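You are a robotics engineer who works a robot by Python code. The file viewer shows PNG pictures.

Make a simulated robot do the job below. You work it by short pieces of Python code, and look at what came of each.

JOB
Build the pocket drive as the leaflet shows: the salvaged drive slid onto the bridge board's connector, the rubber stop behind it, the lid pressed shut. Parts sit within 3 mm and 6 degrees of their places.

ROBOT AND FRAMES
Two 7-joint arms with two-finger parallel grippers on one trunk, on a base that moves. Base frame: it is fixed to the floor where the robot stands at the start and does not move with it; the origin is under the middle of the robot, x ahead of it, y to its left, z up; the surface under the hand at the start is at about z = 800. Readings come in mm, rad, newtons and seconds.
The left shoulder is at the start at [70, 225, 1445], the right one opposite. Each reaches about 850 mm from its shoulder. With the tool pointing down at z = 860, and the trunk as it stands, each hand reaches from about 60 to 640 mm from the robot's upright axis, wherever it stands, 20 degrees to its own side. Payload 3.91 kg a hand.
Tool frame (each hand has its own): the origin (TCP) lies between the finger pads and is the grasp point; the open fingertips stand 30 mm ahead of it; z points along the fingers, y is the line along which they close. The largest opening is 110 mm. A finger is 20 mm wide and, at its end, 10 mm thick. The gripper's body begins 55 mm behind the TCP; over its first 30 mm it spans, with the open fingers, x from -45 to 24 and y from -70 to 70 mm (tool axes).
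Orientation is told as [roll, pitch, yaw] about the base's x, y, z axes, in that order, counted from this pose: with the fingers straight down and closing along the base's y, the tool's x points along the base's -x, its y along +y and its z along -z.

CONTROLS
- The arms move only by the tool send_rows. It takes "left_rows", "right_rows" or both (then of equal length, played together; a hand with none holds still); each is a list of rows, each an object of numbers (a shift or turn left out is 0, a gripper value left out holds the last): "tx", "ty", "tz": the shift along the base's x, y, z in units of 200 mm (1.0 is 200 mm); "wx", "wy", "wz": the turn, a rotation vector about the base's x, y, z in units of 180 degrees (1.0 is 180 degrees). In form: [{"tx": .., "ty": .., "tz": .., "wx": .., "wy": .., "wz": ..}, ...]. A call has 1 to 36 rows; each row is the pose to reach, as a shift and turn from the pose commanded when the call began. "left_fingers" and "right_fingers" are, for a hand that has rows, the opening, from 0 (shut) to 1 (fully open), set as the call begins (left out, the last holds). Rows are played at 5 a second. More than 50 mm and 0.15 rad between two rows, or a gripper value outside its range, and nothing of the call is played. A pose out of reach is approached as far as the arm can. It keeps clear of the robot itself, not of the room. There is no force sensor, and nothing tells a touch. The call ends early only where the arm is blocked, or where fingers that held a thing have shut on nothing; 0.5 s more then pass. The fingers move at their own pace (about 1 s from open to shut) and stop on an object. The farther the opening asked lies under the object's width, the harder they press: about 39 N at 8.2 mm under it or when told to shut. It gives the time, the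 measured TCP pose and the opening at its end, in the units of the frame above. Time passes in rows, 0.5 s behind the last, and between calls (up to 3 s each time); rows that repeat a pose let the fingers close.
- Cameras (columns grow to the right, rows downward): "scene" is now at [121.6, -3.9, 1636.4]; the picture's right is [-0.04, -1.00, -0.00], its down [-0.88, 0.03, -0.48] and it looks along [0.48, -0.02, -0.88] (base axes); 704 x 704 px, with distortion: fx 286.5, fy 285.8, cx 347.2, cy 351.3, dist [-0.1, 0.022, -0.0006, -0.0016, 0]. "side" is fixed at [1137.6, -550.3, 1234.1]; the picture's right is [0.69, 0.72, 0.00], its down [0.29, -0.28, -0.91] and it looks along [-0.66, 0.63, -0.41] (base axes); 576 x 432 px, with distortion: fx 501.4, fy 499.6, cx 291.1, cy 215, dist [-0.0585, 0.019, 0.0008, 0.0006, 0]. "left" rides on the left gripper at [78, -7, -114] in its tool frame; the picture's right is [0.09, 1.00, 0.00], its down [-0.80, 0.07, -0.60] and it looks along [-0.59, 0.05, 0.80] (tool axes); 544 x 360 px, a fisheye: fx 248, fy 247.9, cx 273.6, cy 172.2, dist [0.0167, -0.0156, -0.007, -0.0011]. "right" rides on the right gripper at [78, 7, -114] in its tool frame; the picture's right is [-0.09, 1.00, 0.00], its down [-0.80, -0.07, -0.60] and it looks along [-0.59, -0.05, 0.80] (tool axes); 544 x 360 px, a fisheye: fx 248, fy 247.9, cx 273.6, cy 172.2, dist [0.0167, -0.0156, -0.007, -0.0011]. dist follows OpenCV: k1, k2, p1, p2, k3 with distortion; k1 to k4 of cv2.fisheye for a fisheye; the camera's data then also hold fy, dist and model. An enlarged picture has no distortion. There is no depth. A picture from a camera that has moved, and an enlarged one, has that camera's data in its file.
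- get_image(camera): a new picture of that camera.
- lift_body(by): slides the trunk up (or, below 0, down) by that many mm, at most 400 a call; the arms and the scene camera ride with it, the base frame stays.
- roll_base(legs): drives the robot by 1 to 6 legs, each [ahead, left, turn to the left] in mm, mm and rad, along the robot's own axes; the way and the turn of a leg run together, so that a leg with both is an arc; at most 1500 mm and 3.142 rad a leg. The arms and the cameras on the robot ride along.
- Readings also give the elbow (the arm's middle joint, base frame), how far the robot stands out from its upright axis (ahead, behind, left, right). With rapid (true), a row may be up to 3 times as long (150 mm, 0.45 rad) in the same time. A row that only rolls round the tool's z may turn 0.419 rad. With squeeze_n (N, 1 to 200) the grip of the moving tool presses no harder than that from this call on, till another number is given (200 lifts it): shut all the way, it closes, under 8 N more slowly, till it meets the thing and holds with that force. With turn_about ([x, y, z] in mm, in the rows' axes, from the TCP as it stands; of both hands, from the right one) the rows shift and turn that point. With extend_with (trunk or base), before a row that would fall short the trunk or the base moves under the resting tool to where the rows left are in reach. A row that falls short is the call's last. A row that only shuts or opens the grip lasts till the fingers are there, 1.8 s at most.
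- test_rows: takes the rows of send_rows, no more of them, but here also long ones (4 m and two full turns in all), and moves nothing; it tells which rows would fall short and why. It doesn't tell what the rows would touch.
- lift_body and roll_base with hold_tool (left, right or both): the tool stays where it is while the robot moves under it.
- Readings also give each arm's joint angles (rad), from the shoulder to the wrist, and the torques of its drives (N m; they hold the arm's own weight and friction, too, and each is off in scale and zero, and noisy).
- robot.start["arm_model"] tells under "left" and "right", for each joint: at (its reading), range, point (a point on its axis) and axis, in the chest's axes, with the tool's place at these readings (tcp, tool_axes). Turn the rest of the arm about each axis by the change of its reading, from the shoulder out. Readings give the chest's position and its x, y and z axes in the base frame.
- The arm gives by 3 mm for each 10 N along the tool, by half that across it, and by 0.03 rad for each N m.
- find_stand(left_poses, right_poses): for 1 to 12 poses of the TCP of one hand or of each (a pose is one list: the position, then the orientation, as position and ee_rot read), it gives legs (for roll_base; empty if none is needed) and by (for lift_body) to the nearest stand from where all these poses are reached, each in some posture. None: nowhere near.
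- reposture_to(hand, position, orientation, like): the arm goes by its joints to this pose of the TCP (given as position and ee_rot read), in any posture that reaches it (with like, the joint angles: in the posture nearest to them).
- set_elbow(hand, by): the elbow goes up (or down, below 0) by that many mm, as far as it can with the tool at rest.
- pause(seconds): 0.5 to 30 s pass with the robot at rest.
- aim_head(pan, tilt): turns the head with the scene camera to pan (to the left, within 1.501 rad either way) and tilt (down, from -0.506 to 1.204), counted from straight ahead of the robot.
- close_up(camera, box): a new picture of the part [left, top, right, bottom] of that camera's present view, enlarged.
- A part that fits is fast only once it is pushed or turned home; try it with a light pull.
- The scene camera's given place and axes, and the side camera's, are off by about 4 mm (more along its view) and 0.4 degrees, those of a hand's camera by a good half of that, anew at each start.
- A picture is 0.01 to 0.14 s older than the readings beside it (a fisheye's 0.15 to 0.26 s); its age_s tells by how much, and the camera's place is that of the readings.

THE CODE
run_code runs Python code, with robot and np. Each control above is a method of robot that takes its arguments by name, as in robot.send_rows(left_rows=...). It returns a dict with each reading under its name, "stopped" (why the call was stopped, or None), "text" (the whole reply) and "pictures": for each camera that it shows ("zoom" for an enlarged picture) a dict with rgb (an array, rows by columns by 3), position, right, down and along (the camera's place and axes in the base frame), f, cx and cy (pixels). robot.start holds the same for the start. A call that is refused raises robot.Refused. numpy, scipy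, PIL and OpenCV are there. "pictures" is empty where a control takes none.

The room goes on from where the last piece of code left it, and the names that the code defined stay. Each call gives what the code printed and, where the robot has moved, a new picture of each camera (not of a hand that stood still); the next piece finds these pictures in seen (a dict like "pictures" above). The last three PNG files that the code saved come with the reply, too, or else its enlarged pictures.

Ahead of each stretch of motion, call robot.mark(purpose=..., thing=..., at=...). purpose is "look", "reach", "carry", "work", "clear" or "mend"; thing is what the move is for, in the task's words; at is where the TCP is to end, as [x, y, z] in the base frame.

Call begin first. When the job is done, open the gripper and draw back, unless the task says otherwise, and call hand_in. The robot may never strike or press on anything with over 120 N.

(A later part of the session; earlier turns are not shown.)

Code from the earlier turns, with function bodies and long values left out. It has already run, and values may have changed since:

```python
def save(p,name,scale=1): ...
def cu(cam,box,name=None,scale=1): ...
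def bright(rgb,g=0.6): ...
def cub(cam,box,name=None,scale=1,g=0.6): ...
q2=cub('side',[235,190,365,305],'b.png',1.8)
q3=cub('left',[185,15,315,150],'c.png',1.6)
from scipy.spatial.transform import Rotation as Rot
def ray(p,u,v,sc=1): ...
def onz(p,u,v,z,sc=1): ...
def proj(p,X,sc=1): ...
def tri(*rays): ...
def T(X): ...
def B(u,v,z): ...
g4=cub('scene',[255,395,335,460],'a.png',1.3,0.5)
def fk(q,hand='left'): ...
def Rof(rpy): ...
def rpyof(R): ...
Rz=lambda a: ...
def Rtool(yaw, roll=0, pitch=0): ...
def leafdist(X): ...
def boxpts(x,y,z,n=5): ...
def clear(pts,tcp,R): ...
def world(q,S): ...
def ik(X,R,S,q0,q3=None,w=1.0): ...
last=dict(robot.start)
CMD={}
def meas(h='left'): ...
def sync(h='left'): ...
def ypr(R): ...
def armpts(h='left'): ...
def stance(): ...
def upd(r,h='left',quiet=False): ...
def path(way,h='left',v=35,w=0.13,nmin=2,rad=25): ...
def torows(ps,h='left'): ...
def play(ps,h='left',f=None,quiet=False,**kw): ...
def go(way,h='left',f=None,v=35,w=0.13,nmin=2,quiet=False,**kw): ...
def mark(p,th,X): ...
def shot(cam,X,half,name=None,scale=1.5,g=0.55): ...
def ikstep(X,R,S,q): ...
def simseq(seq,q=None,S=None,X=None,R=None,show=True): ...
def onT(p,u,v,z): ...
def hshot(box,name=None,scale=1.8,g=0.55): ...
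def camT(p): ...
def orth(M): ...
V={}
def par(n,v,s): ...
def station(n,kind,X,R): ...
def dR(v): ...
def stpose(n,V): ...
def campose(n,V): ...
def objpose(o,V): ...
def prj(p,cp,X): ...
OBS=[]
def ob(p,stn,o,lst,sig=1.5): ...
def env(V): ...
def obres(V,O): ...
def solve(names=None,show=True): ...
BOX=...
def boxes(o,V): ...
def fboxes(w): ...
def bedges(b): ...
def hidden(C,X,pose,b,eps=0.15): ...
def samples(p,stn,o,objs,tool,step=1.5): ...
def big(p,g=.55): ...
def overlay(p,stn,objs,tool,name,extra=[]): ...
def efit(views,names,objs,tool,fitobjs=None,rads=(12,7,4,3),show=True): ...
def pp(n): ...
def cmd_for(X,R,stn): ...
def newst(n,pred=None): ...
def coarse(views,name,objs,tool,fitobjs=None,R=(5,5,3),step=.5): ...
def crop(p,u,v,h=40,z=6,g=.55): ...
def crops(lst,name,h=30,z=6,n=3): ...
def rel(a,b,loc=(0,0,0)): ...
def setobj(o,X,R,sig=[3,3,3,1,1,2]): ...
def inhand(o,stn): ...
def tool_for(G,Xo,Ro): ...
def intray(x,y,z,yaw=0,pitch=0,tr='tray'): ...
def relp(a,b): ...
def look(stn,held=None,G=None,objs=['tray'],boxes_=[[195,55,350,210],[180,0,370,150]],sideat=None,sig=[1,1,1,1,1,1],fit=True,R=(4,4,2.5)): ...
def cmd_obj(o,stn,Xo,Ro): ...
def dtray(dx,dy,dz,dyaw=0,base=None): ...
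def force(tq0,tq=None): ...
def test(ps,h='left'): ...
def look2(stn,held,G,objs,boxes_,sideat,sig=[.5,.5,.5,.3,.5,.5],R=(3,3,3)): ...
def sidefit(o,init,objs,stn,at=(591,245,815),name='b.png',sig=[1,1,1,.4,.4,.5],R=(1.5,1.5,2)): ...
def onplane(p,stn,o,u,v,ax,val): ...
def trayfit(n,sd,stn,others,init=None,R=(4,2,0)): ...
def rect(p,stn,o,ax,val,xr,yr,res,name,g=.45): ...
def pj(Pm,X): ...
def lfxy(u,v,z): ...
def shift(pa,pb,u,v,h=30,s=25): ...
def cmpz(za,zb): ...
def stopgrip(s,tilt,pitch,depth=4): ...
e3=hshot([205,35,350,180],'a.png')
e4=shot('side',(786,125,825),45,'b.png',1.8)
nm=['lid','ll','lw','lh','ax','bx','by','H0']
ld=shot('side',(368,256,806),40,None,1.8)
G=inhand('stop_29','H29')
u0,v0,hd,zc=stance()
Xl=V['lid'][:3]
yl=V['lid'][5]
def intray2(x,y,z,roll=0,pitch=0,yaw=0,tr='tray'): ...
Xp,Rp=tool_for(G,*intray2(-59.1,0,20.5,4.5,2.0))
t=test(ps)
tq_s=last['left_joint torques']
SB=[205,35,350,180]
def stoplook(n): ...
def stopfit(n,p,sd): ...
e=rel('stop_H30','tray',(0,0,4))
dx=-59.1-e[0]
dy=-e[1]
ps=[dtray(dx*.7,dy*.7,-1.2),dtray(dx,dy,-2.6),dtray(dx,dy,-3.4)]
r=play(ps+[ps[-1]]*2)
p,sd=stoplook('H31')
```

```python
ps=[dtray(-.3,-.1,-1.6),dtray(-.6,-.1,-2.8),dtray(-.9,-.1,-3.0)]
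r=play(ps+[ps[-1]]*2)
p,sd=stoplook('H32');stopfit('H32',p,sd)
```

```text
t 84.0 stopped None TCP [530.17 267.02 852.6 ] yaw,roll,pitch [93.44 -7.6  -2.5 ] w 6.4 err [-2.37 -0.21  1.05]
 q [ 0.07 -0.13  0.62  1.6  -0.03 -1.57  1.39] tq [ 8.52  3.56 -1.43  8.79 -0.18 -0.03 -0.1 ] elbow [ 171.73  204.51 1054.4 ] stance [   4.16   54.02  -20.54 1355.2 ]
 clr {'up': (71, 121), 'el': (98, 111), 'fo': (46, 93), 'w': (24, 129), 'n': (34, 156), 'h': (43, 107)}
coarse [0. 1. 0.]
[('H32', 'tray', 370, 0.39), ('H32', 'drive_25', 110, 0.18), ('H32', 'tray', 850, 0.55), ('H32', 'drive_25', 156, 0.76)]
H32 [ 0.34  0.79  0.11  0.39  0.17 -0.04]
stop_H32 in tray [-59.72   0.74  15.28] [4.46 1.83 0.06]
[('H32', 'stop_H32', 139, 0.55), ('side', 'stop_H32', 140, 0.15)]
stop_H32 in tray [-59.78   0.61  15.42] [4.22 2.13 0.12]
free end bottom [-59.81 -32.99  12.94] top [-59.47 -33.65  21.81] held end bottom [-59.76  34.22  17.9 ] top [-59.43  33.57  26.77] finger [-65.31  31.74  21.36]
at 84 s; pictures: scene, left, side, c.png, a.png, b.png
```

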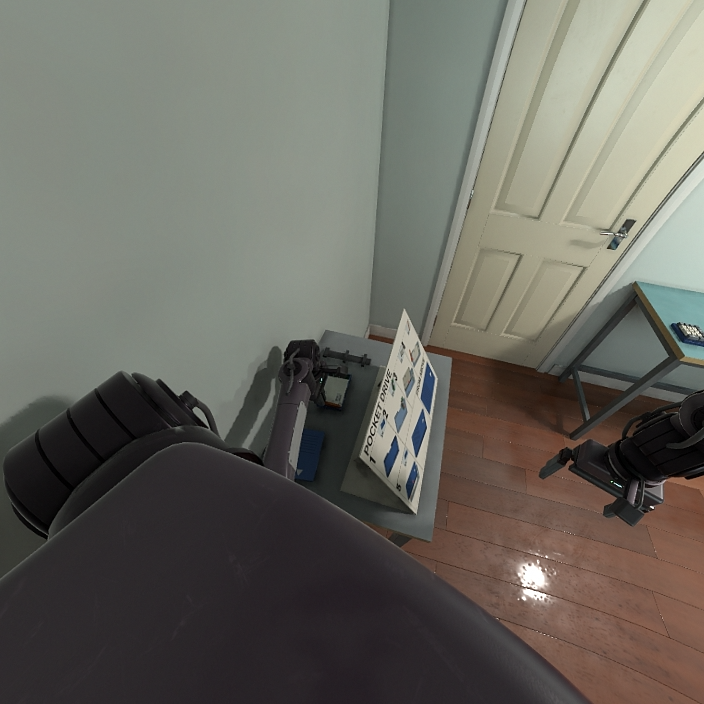

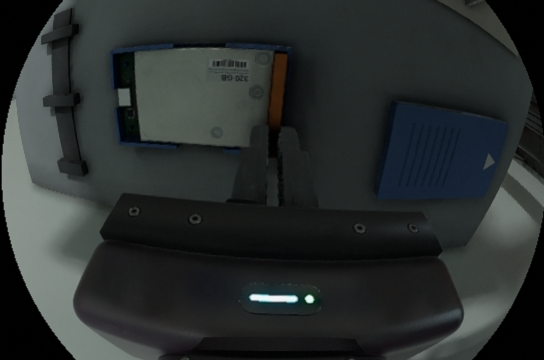

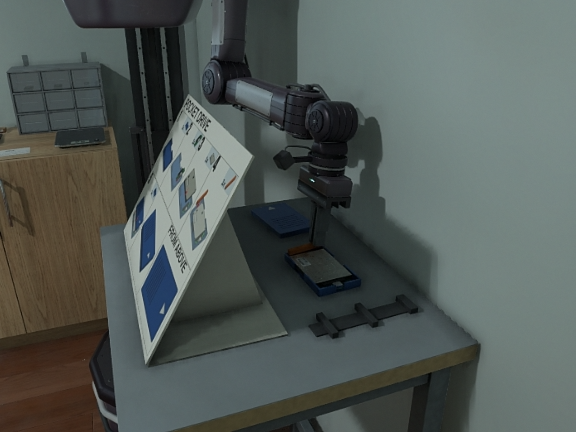

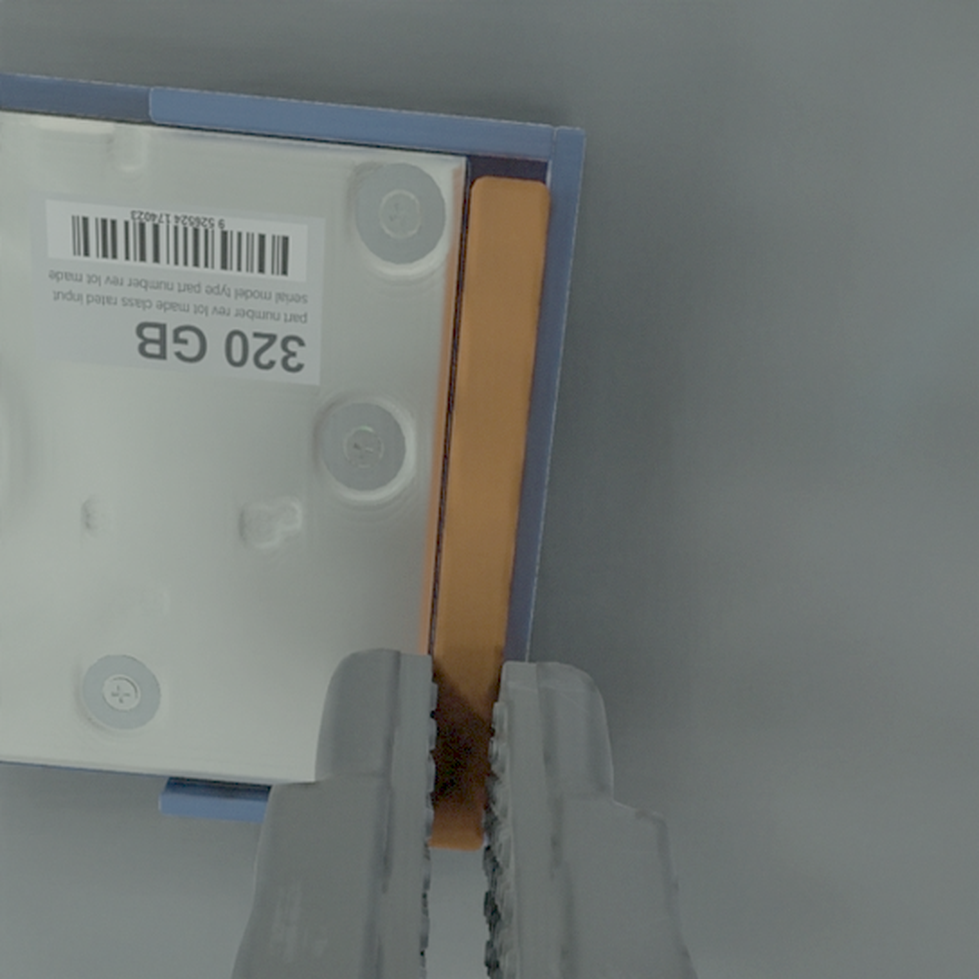

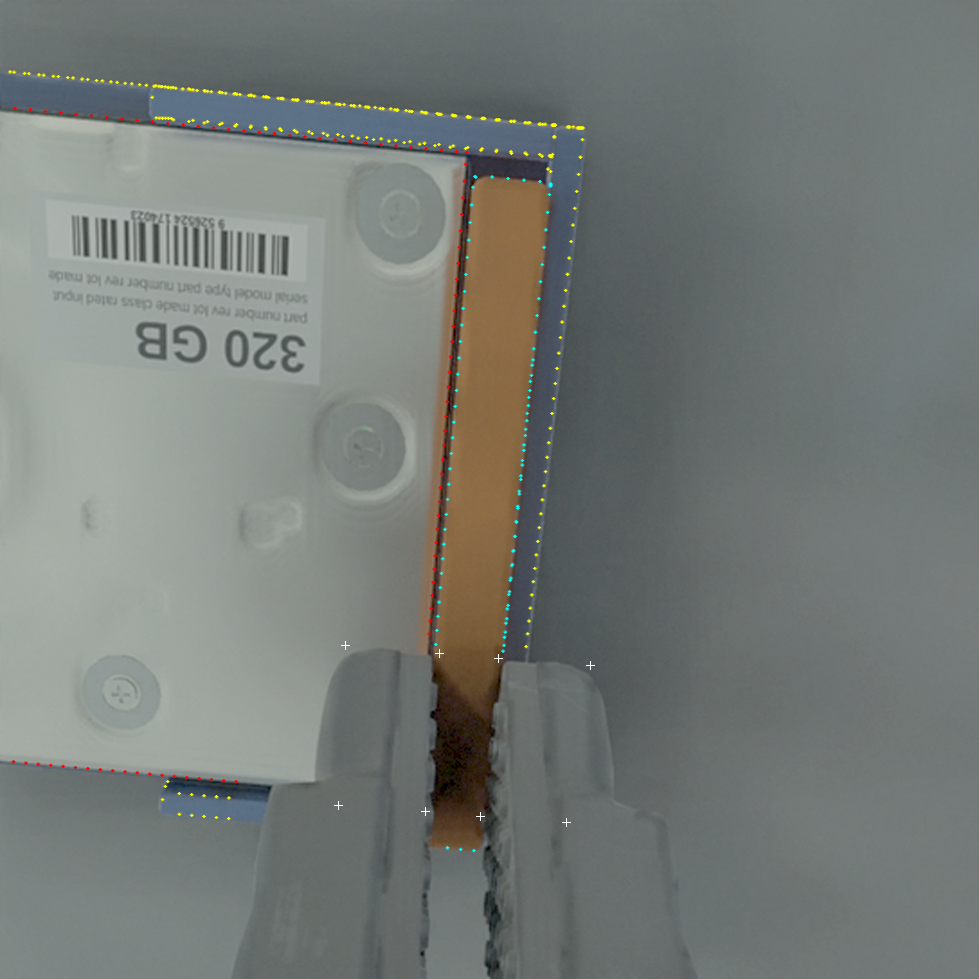

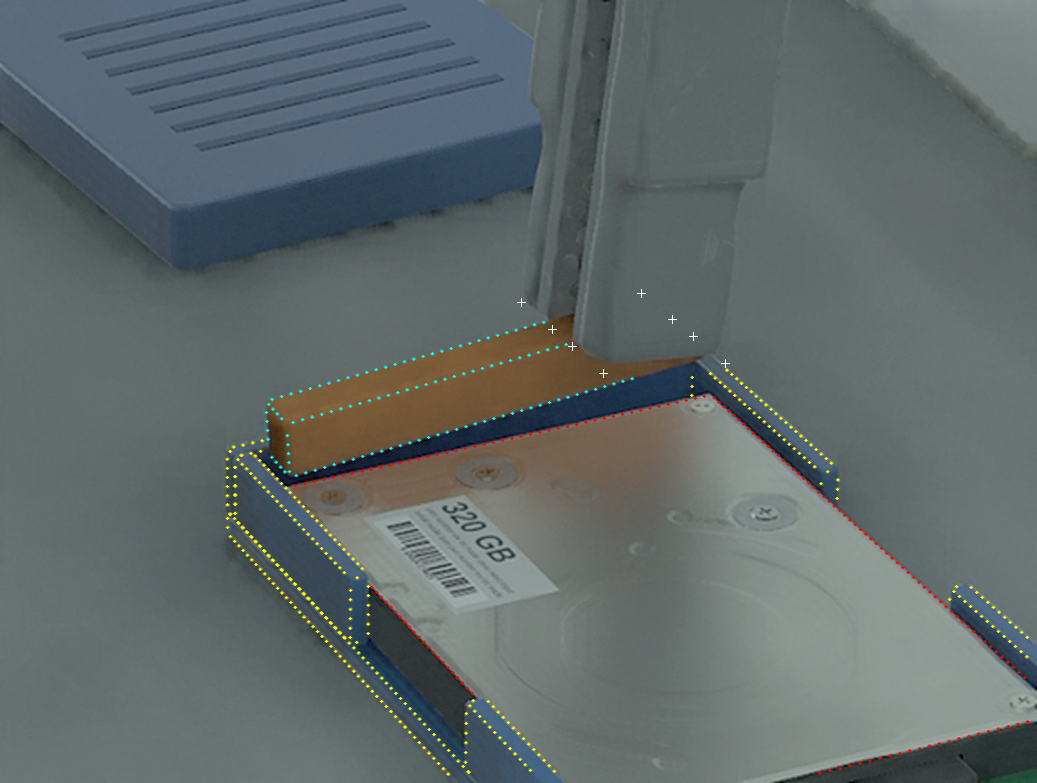

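```python
ps=[dtray(.2,-.3,-1),dtray(.3,-.4,-2.4),dtray(.3,-.4,-4),dtray(.3,-.4,-5.6),dtray(.3,-.4,-7.0)]
mark('carry','rubber stop',ps[-1][0])
r=play(ps+[ps[-1]]);print('force',force(tq_s))
p,sd=stoplook('H33');stopfit('H33',p,sd)
```

```text
t 85.7 stopped None TCP [530.23 267.91 845.6 ] yaw,roll,pitch [93.44 -7.6  -2.5 ] w 6.4 err [-2.63  1.07  1.05]
 q [ 0.07 -0.13  0.62  1.58 -0.03 -1.55  1.39] tq [ 7.87  2.46 -0.96  9.01 -0.22 -0.11 -0.13] elbow [ 171.73  204.51 1054.4 ] stance [   4.16   54.02  -20.54 1355.2 ]
 clr {'up': (71, 121), 'el': (98, 111), 'fo': (47, 93), 'w': (26, 128), 'n': (36, 156), 'h': (43, 111)}
force [-1.   -0.11  1.24]
coarse [ 0.5 -0.5  1. ]
[('H33', 'tray', 377, 0.29), ('H33', 'drive_25', 105, 0.49), ('H33', 'tray', 846, 0.88), ('H33', 'drive_25', 208, 2.22)]
H33 [ 0.56 -0.53  0.78  0.38 -0.07 -0.1 ]
stop_H33 in tray [-59.34   0.28   8.96] [ 4.44  1.59 -0.  ]
[('H33', 'stop_H33', 125, 0.83), ('side', 'stop_H33', 77, 0.34)]
stop_H33 in tray [-59.34   0.23   8.66] [ 4.5   1.85 -0.  ]
free end bottom [-59.43 -33.37   6.02] top [-59.14 -34.07  14.89] held end bottom [-59.25  33.82  11.31] top [-58.97  33.12  20.17] finger [-64.92  31.29  15.01]
at 86 s; pictures: scene, left, side, c.png, a.png, b.png
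```

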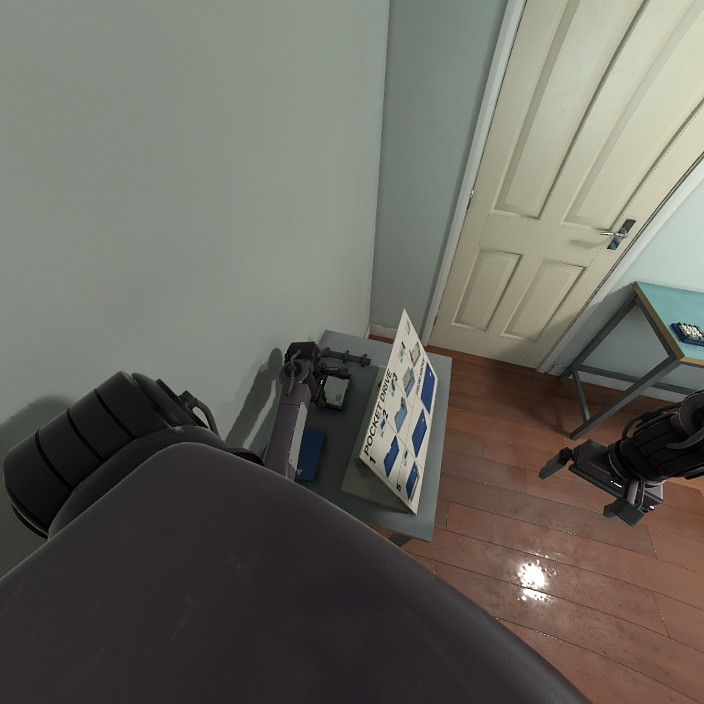

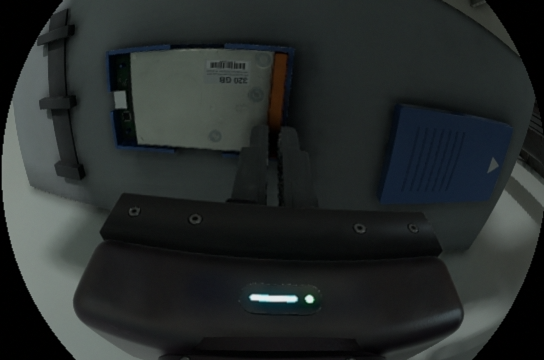

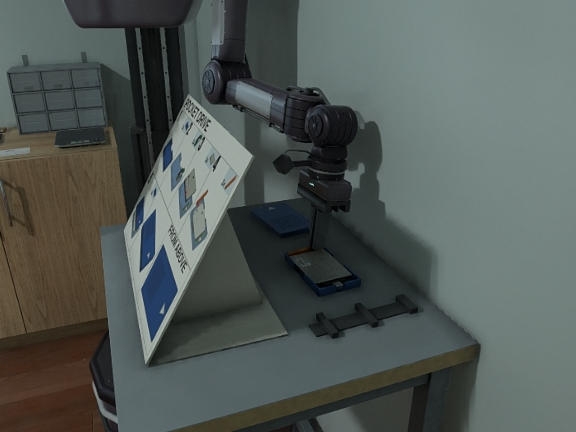

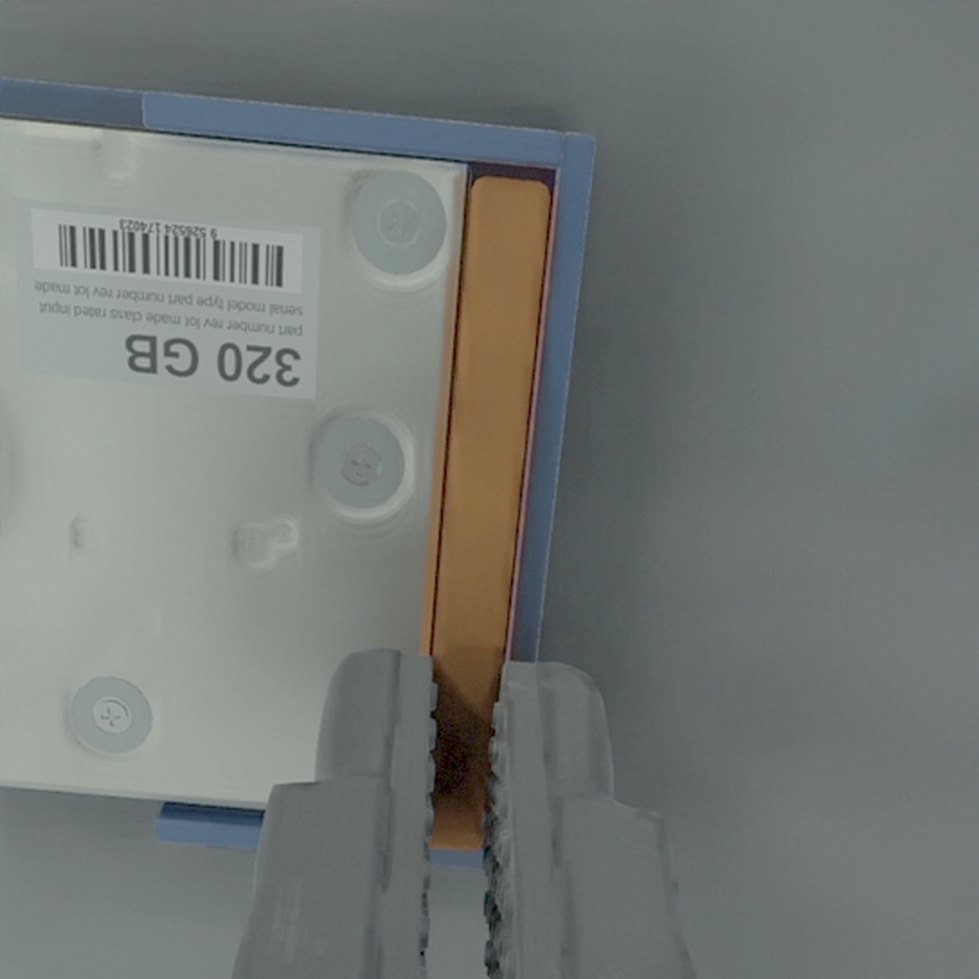

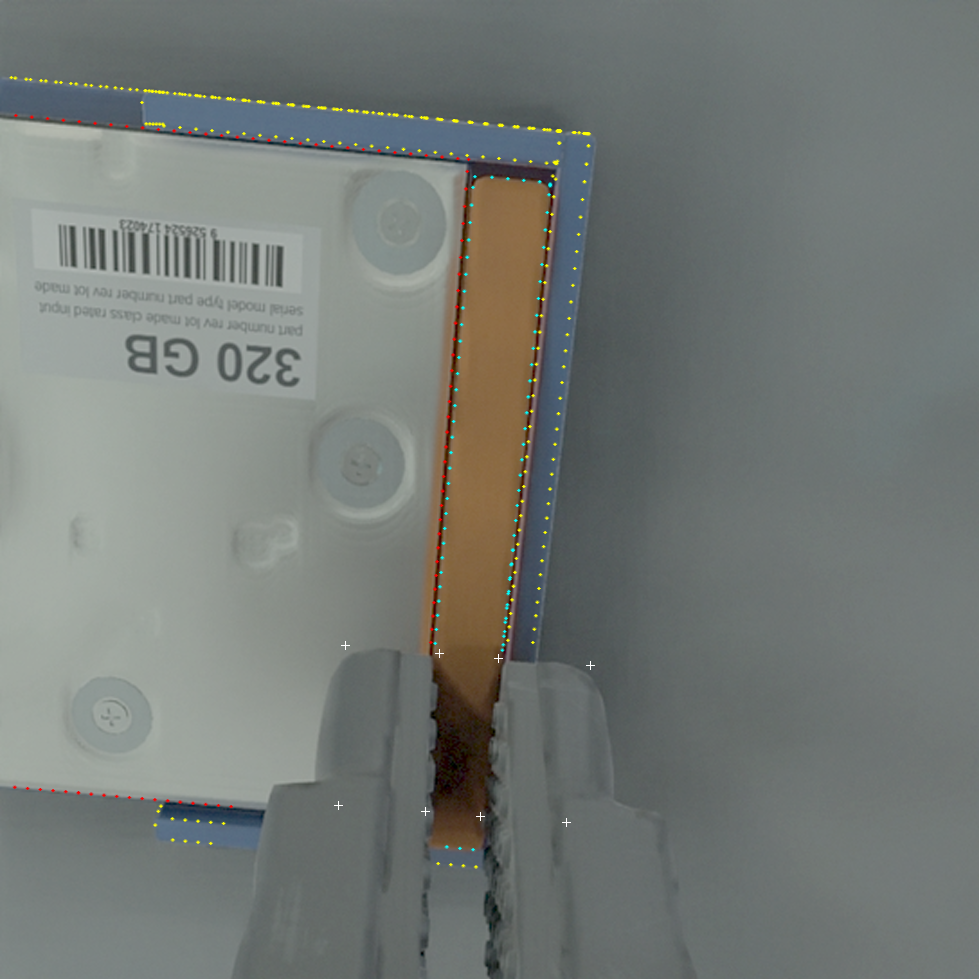

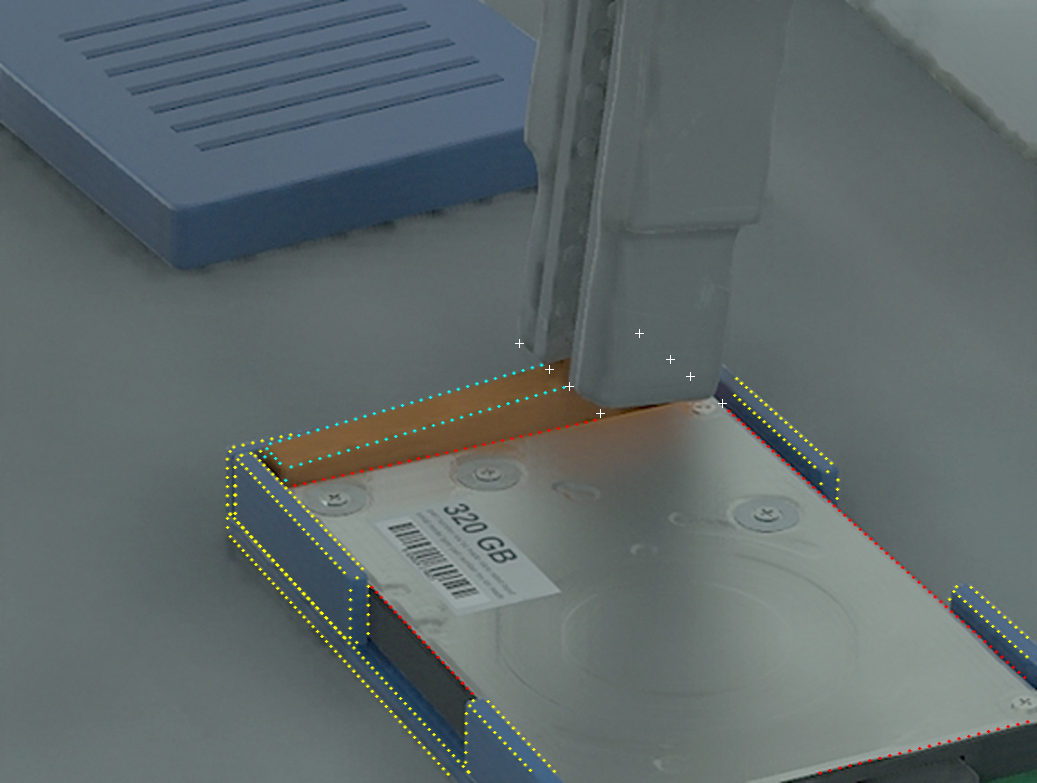

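```python
X,R=dtray(0,-.6,-0.7);R1=dR([1.2,0,0])@R
r=play([(X,R1)],quiet=True)
mark('clear','rubber stop',X+[0,0,3])
r=play([(X+[0,0,.2],R1),(X+[0,0,.4],R1),(X+[0,0,.6],R1),(X+[0,0,1.5],R1),(X+[0,0,3],R1)],f=15)
newst('H34');p=hshot(SB,'a.png',g=.45);sd=shot('side',(545,245,815),32,'b.png',1.8,.45)
```

```text
t 86.3 stopped None TCP [531.16 267.   845.6 ] yaw,roll,pitch [93.57 -6.48 -2.06] w 6.4 err [-1.75  0.75  1.75]
t 87.9 stopped None TCP [532.56 266.5  847.9 ] yaw,roll,pitch [93.57 -6.48 -2.06] w 15.7 err [-0.34  0.25  1.05]
 q [ 0.06 -0.11  0.59  1.59 -0.01 -1.56  1.41] tq [ 7.7   2.72 -1.27  8.72 -0.07 -0.08 -0.05] elbow [ 169.53  211.29 1056.7 ] stance [   4.12   54.11  -20.54 1355.2 ]
 clr {'up': (71, 125), 'el': (92, 115), 'fo': (49, 95), 'w': (29, 126), 'n': (39, 152), 'h': (46, 107)}
at 88 s; pictures: scene, left, side, a.png, b.png
```

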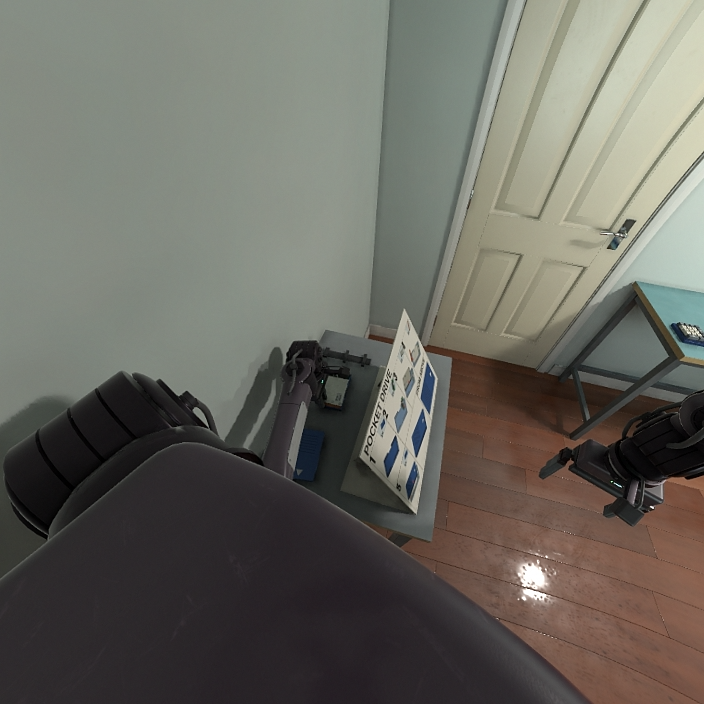

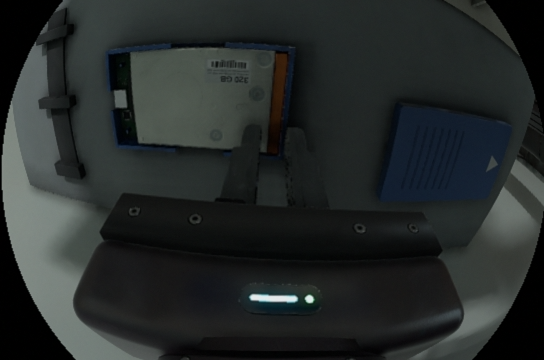

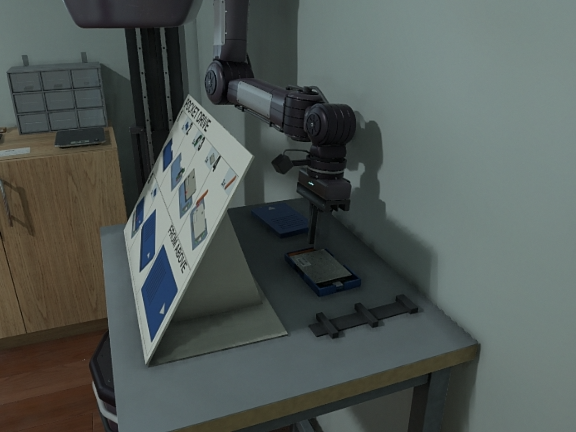

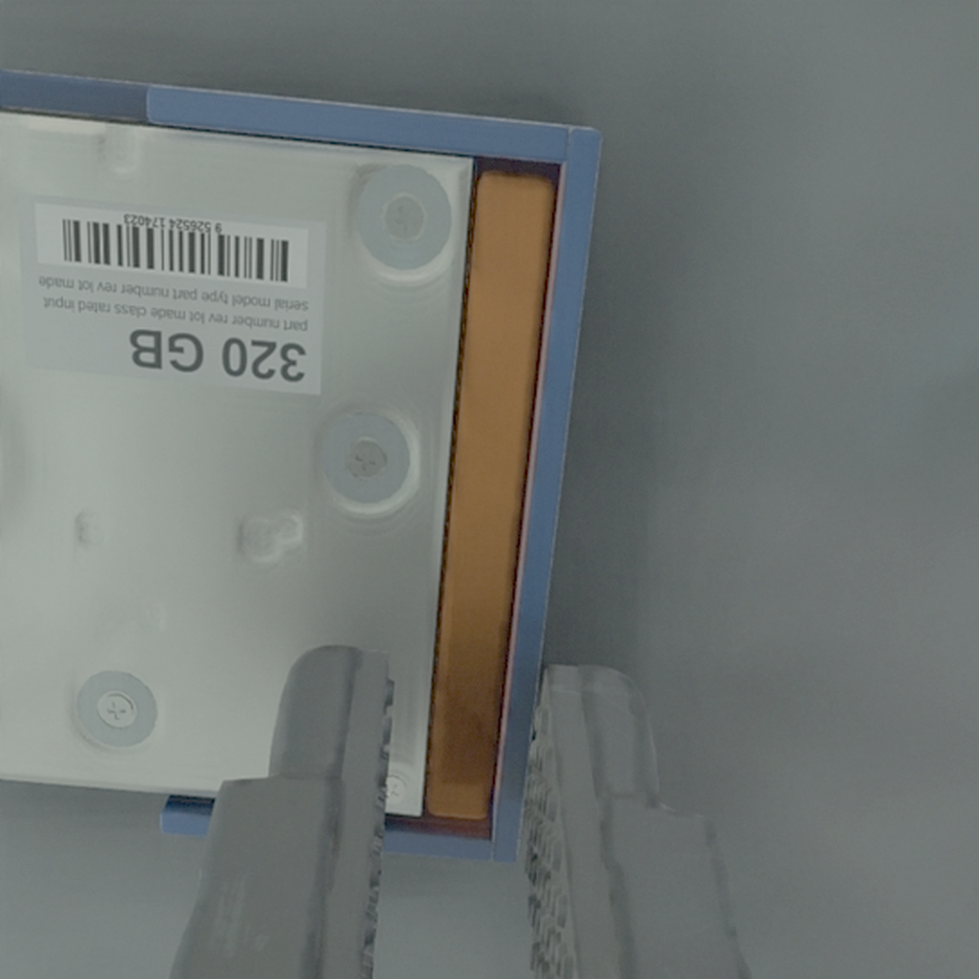

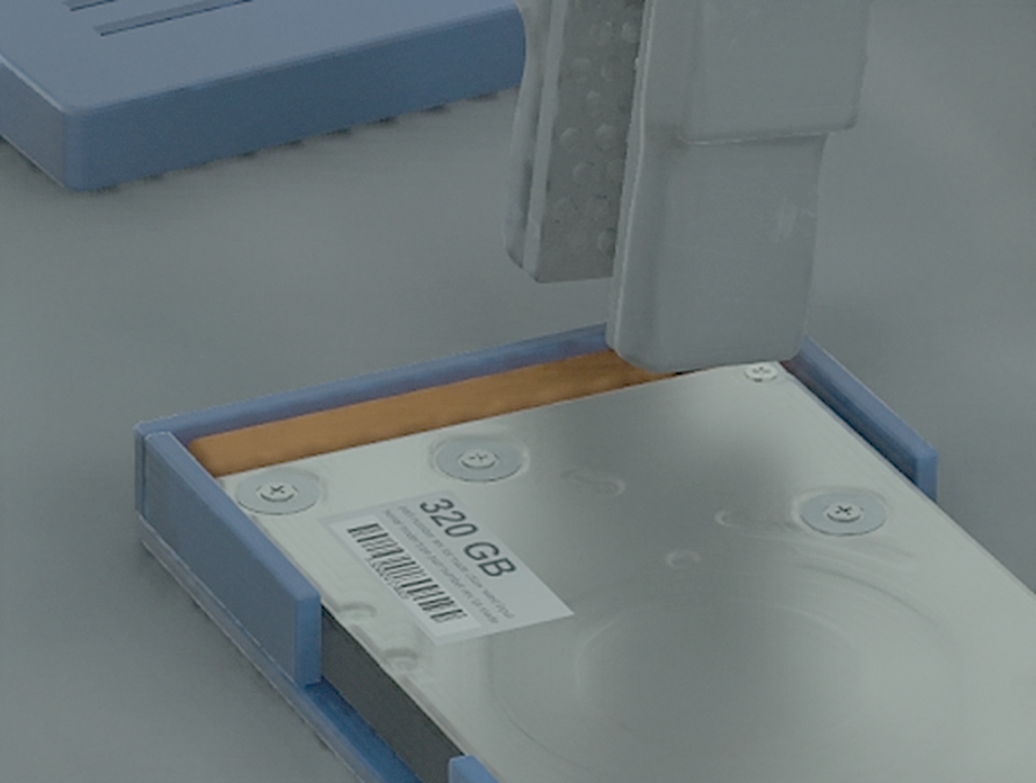

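```python
setobj('stop_t',*intray(-59.2,0,3.6),[.3,1,1,1,.3,.3]);al=['tray','drive_25','stop_t']
p2=hshot([105,35,260,155],None,g=.45);lp=hshot([375,95,515,210],None,g=.45);big(lp,.45);big(p,.45);big(p2,.45)
vs=[(p,'H34'),(p2,'H34')];coarse(vs,'H34',al,'H34',fitobjs=al[:2],R=(2.5,2.5,2));efit(vs,['H34'],al,'H34',fitobjs=al[:2],rads=(5,3))
efit([(p,'H34'),(sd,'side')],['stop_t'],al,'H34',fitobjs=['stop_t'],rads=(6,4,3),show=False);relp('stop_t','tray')
overlay(sd,'side',al+['lid'],'H34','b.png');overlay(lp,'H34',['lid'],'H34','a.png')
Xl=V['lid'][:3].copy();yl=V['lid'][5]
Xg=Xl+[0,0,30-7.0];Rg=Rtool(yl);X,R=CMD['left']
way=[(X+[-2,-2,12],R,10),(X+[-30,-10,18],Rtool(108,-3)),(Xg+[6,0,24],Rtool(yl-5)),(Xg+[0,0,13],Rg,10),(Xg+[0,0,2],Rg,7),(Xg,Rg,2)]
simseq([(str(i),w_[0],w_[1],None) for i,w_ in enumerate(way)])
ps=path(way,v=30,w=.14);t=test(ps)
t=test([(a[0],a[1]) for a in way]+[(Xg+[0,0,20],Rg),(np.array([480,250,860.]),Rtool(95)),(np.array([592,246,858.]),Rtool(3.5)),(np.array([592,246,832.]),Rtool(3.5))])
```

```text
coarse [-1.   0.5 -0.5]
[('H34', 'tray', 372, 0.55), ('H34', 'drive_25', 112, 0.22), ('H34', 'tray', 823, 0.86), ('H34', 'drive_25', 148, 1.95)]
H34 [-1.09  0.76 -0.38  0.22 -0.01 -0.23]
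[('H34', 'stop_t', 148, 0.44), ('side', 'stop_t', 82, 0.36)]
stop_t in tray [-59.1    0.11   3.62] [ 0.16  0.09 -0.15]
0 0.0 [ 0.05 -0.1   0.56  1.61 -0.01 -1.58  1.43] [ 170.  213. 1057.] wall (33, 'w') leaf (94, 'fo')
1 0.0 [-0.06 -0.07  0.43  1.7   0.14 -1.63  1.67] [ 145.  229. 1055.] wall (37, 'w') leaf (86, 'h')
2 0.0 [-0.43 -0.11  0.19  1.99  0.78 -1.55  2.55] [  38.  253. 1075.] wall (36, 'h') leaf (64, 'w')
3 0.0 [-0.43 -0.15  0.21  1.97  0.8  -1.5   2.58] [  35.  240. 1076.] wall (39, 'h') leaf (61, 'w')
4 0.0 [-0.41 -0.19  0.24  1.93  0.78 -1.46  2.55] [  37.  227. 1076.] wall (39, 'h') leaf (61, 'w')
5 0.0 [-0.4  -0.2   0.25  1.93  0.78 -1.46  2.55] [  37.  225. 1076.] wall (39, 'h') leaf (62, 'w')
left hand would fall short: row 16, 17, 18 (row 16: the arm would meet the robot's body; short by 6.0 mm and 0.0 rad; another posture of the arm reaches the last pose; with extend_with the robot looks for a place from which the rows are in reach)
left hand would fall short: row 5, 6 (row 5: the arm would meet the robot's body; short by 9.0 mm and 0.0 rad; another posture of the arm reaches the last pose; with extend_with the robot looks for a place from which the rows are in reach)
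at 88 s; pictures: scene, side, b.png, a.png
```

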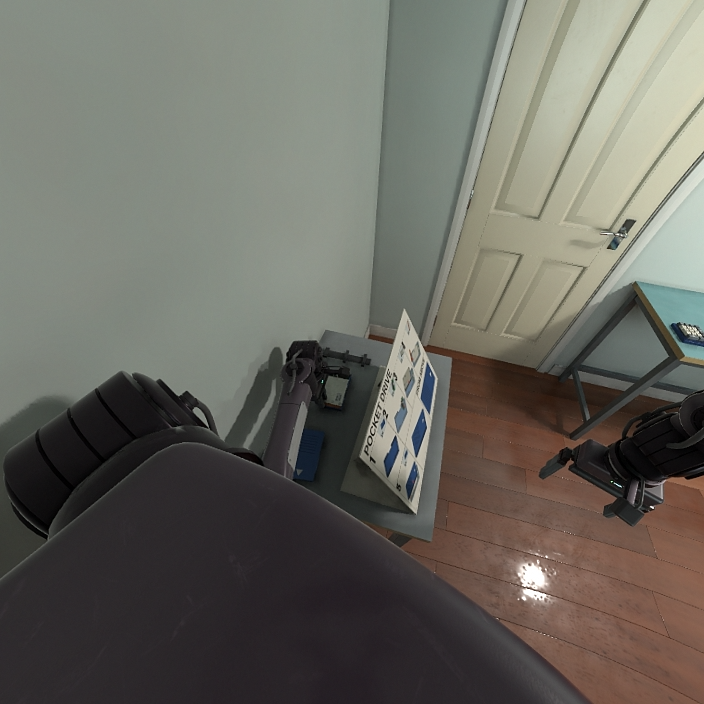

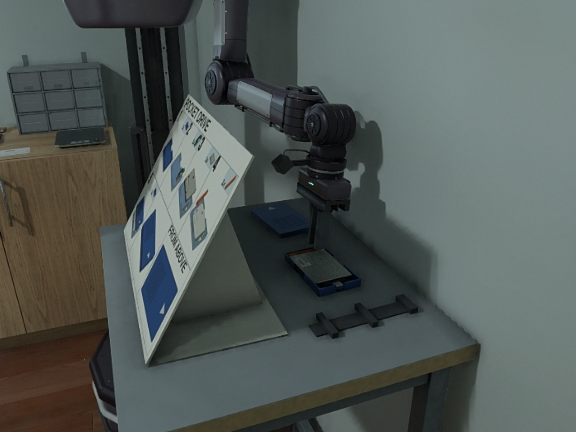

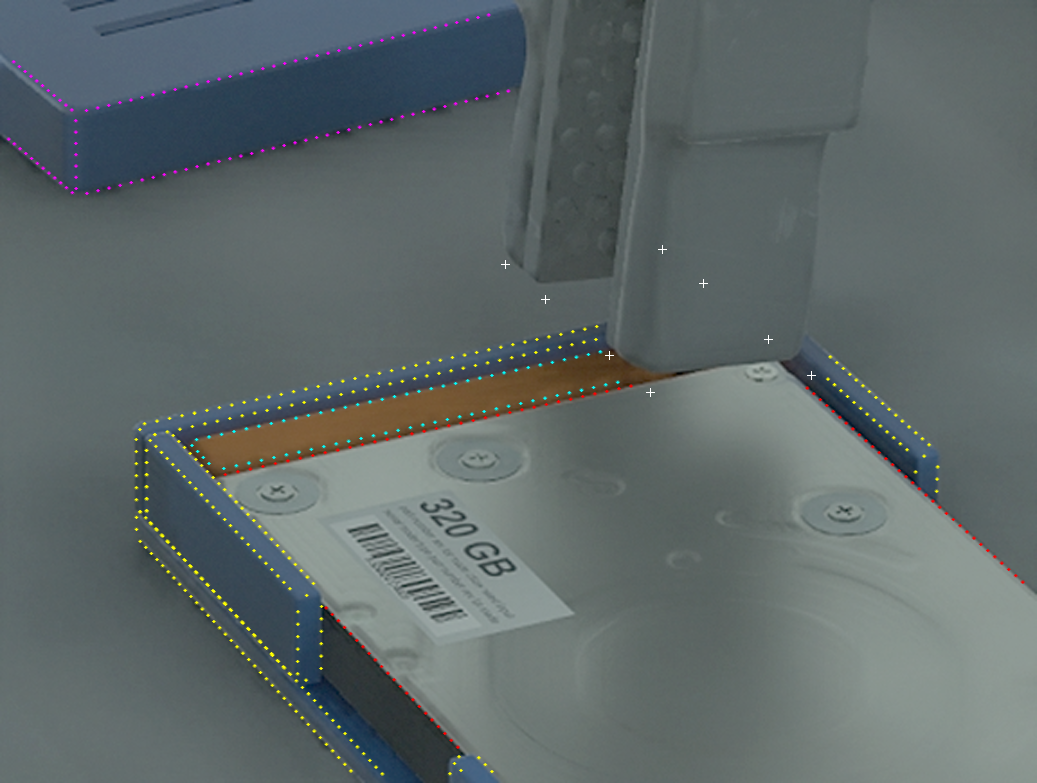

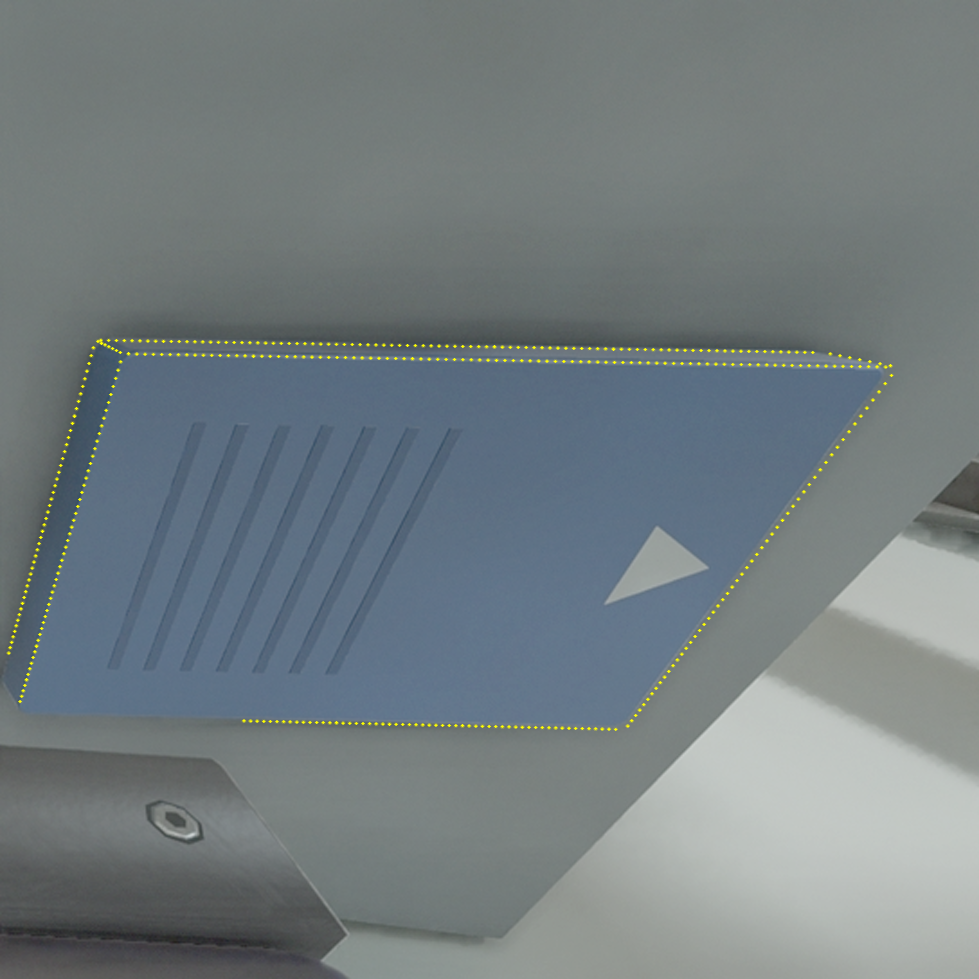

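```python
Rg=Rtool(yl-180)
way=[(X+[-2,-2,12],R,10),(X+[-30,-10,18],Rtool(80,-3)),(Xg+[6,0,24],Rtool(yl-175)),(Xg+[0,0,13],Rg,10),(Xg+[0,0,2],Rg,7),(Xg,Rg,2)]
rest=[(Xg+[0,0,20],Rg),(np.array([480,250,860.]),Rtool(95)),(np.array([592,246,858.]),Rtool(183.5)),(np.array([592,246,828.]),Rtool(183.5))]
simseq([(str(i),w_[0],w_[1],None) for i,w_ in enumerate(way+rest)])
ps=path(way,v=30,w=.14);t=test(ps+[(Xg-[2,0,2],Rg)])
t=test([(a[0],a[1]) for a in way]+rest)
```

```text
0 0.0 [ 0.05 -0.1   0.56  1.61 -0.01 -1.58  1.43] [ 170.  213. 1057.] wall (33, 'w') leaf (94, 'fo')
1 0.0 [-0.05 -0.09  0.49  1.7  -0.09 -1.63  1.35] [ 145.  224. 1055.] wall (36, 'w') leaf (82, 'h')
2 0.0 [-0.4  -0.23  0.55  2.   -0.64 -1.54  0.63] [  35.  220. 1077.] wall (32, 'w') leaf (82, 'h')
3 0.0 [-0.42 -0.21  0.53  1.98 -0.67 -1.5   0.59] [  31.  230. 1079.] wall (29, 'w') leaf (108, 'w')
4 0.0 [-0.43 -0.18  0.51  1.95 -0.66 -1.47  0.61] [  31.  240. 1078.] wall (27, 'w') leaf (110, 'w')
5 0.0 [-0.44 -0.17  0.51  1.94 -0.65 -1.46  0.62] [  31.  242. 1078.] wall (27, 'w') leaf (112, 'w')
6 0.0 [-0.42 -0.23  0.55  2.   -0.68 -1.52  0.58] [  31.  223. 1079.] wall (27, 'w') leaf (109, 'w')
7 0.0 [-0.15 -0.05  0.37  1.77  0.05 -1.61  1.6 ] [ 120.  242. 1056.] wall (33, 'w') leaf (77, 'h')
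8 0.0 [ 0.27  0.06  0.26  1.28  0.72 -1.56  2.58] [ 248.  230. 1072.] wall (47, 'h') leaf (53, 'w')
9 0.0 [ 0.29  0.02  0.33  1.19  0.68 -1.45  2.57] [ 250.  216. 1074.] wall (52, 'h') leaf (54, 'w')
left hand would fall short: row 15, 16, 17, 18 (row 15: the arm would meet the robot's body; short by 6.0 mm and 0.0 rad; another posture of the arm reaches the last pose; with extend_with the robot looks for a place from which the rows are in reach)
left hand would fall short: row 5, 6 (row 5: the arm would meet the robot's body; short by 11.0 mm and 0.0 rad; another posture of the arm reaches the last pose; with extend_with the robot looks for a place from which the rows are in reach)
at 88 s; pictures: scene, side
```

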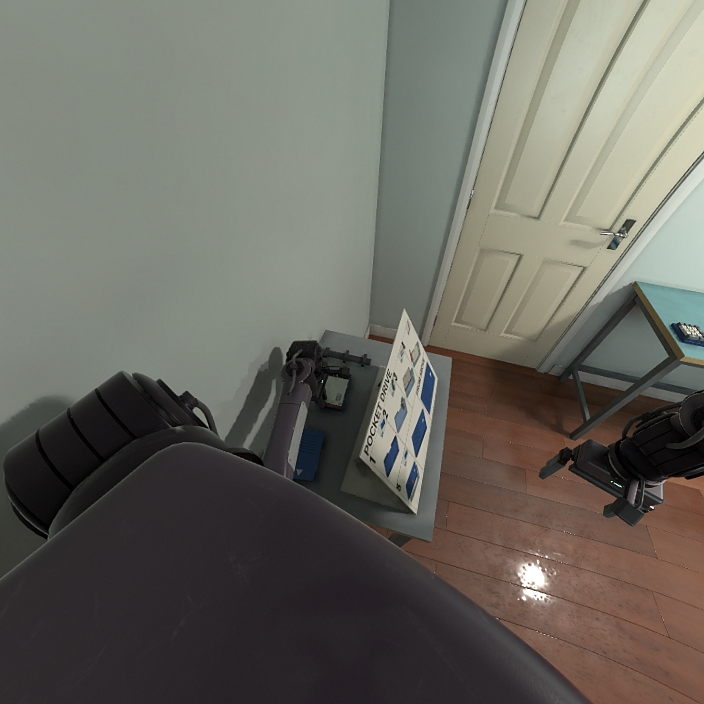

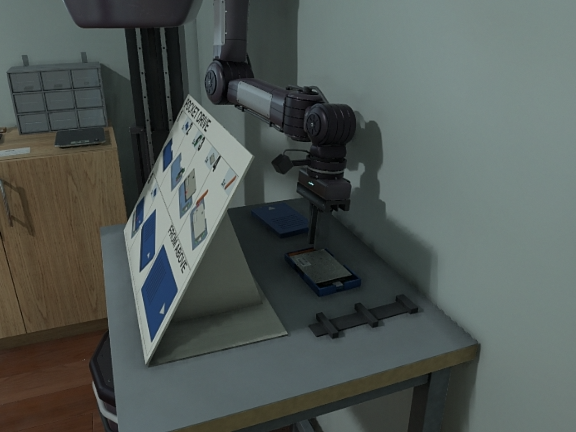

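```python
Rl=objpose('lid',V)[1]
for ya,ym in [(yl,108),(yl-180,80)]:
  for o in (6,12,20):
    Xg=Xl+Rl@np.array([-o,0,23.]);Rg=Rtool(ya)
    way=[(X+[-2,-2,10],R,10),(X+[-30,-10,14],Rtool(ym,-3)),(Xg+[5,0,17],Rtool(ya+np.sign(ym-ya)*4)),(Xg+[0,0,11],Rg,10),(Xg+[0,0,2],Rg,7),(Xg,Rg,2)]
    print(round(ya),o,end=' ');t=robot.test_rows(left_rows=torows(path(way,v=30,w=.14)+[(Xg-[2,0,2],Rg)]));print(t['text'][:130])
```

```text
188 6 left hand would fall short: row 15, 16, 17, 18 (row 15: the arm would meet the robot's body; short by 4.0 mm and 0.0 rad; another 
188 12 left hand would fall short: row 16, 17, 18 (row 16: the arm would meet the robot's body; short by 3.0 mm and 0.0 rad; another post
188 20 every row is in reach
8 6 left hand would fall short: row 15, 16, 17 (row 15: the arm would meet the robot's body; short by 3.0 mm and 0.0 rad; another post
8 12 left hand would fall short: row 15, 16, 17 (row 15: the arm would meet the robot's body; short by 3.0 mm and 0.0 rad; another post
8 20 every row is in reach
at 88 s; pictures: scene, side
```

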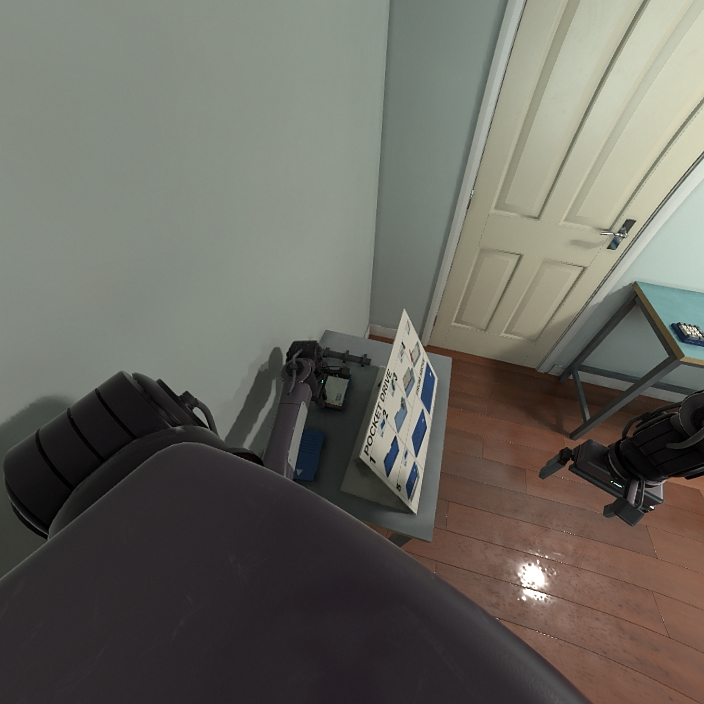

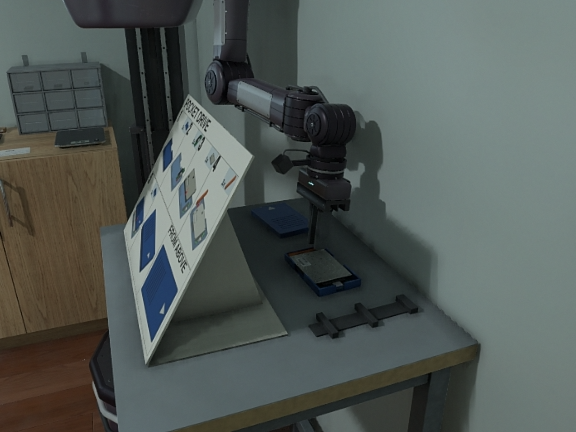

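```python
Xg=Xl+[0,0,23.];Rg=Rtool(yl)
mark('reach','lid',Xg)
r=go([(X+[-2,-1,10],R,8),(X+[-22,-2,17],Rtool(108,-2))],f=102,v=30,w=.14)
d=Rz(-np.radians(stance()[2]))@np.array([-45,-10,0])
r=robot.roll_base(legs=[[float(d[0]),float(d[1]),0.0]]);upd(r);sync();print([l for l in r['text'].split('\n') if 'short' in l or 'bump' in l])
way=[(Xg+[5,0,20],Rtool(yl-4)),(Xg+[0,0,13],Rg,8),(Xg+[0,0,11],Rg,2)]
rest=[(Xg,Rg),(Xg+[0,0,20],Rg),(np.array([480,250,860.]),Rtool(95)),(np.array([592,246,858.]),Rtool(3.5)),(np.array([592,246,828.]),Rtool(3.5))]
simseq([(str(i),w_[0],w_[1],None) for i,w_ in enumerate(way+rest)])
ps=path(way,v=30,w=.14);t=test(ps+rest)
assert 'every row' in t['text']
r=play(ps+[ps[-1]])
LB=[165,0,385,212]
newst('H35');p=hshot(LB,None,g=.45);big(p,.45);sd=shot('side',(375,257,815),45,None,1.8)
overlay(p,'H35',['lid'],'H35','a.png');overlay(sd,'side',['lid'],'H35','b.png')
```

```text
t 89.3 stopped None TCP [507.39 263.42 865.8 ] yaw,roll,pitch [108.14  -2.34  -0.4 ] w 102.4 err [-3.51 -0.83  1.95]
 q [-0.05 -0.06  0.44  1.7   0.15 -1.63  1.65] tq [ 7.47  2.31  0.09  8.87 -0.14  0.08 -0.17] elbow [ 145.04  231.15 1053.  ] stance [   3.99   54.16  -20.54 1355.2 ]
 clr {'up': (70, 157), 'el': (71, 147), 'fo': (67, 100), 'w': (46, 106), 'n': (56, 134), 'h': (53, 91)}
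t 90.8 stopped None TCP [462.42 253.   867.  ] yaw,roll,pitch [108.2   -2.21  -0.43] w 102.4 err [-48.49 -11.25   3.15]
 q [-0.05 -0.06  0.44  1.7   0.15 -1.63  1.65] tq [ 7.88  3.49 -0.49  8.59  0.03  0.11 -0.04] elbow [  99.3   219.44 1055.9 ] stance [ -42.91   43.69  -20.37 1356.3 ]
 clr {'up': (81, 189), 'el': (81, 179), 'fo': (78, 94), 'w': (56, 96), 'n': (66, 123), 'h': (63, 81)}
[]
0 0.0 [-0.27 -0.06  0.24  1.85  0.79 -1.58  2.53] [  38.  240. 1062.] wall (38, 'h') leaf (62, 'w')
1 0.0 [-0.27 -0.09  0.25  1.84  0.81 -1.55  2.55] [  35.  234. 1063.] wall (39, 'h') leaf (61, 'w')
2 0.0 [-0.27 -0.09  0.26  1.83  0.81 -1.54  2.55] [  35.  232. 1063.] wall (39, 'h') leaf (61, 'w')
3 0.0 [-0.25 -0.13  0.29  1.8   0.79 -1.5   2.53] [  36.  221. 1063.] wall (39, 'h') leaf (61, 'w')
4 0.0 [-0.28 -0.06  0.23  1.86  0.82 -1.58  2.57] [  34.  241. 1063.] wall (39, 'h') leaf (60, 'w')
5 0.0 [-0.    0.    0.39  1.61  0.05 -1.61  1.57] [ 120.  233. 1057.] wall (39, 'h') leaf (63, 'w')
6 0.0 [ 0.39  0.23  0.38  1.04 -0.64 -1.48  0.61] [ 247.  259. 1096.] wall (34, 'w') leaf (75, 'h')
7 0.0 [ 0.4   0.27  0.31  0.93 -0.59 -1.37  0.6 ] [ 252.  266. 1100.] wall (34, 'w') leaf (97, 'w')
every row is in reach
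t 94.3 stopped None TCP [376.51 257.17 844.8 ] yaw,roll,pitch [-172.27   -0.01    0.06] w 102.4 err [ 1.92 -0.01 -0.69]
 q [-0.27 -0.1   0.26  1.84  0.86 -1.54  2.5 ] tq [ 3.97  1.27 -0.01  8.58 -0.01  0.   -0.11] elbow [  37.41  230.22 1062.1 ] stance [ -40.38   43.34  -20.37 1355.  ]
 clr {'up': (81, 242), 'el': (73, 239), 'fo': (93, 65), 'w': (59, 61), 'n': (69, 123), 'h': (39, 132)}
at 94 s; pictures: scene, right, left, side, a.png, b.png
```

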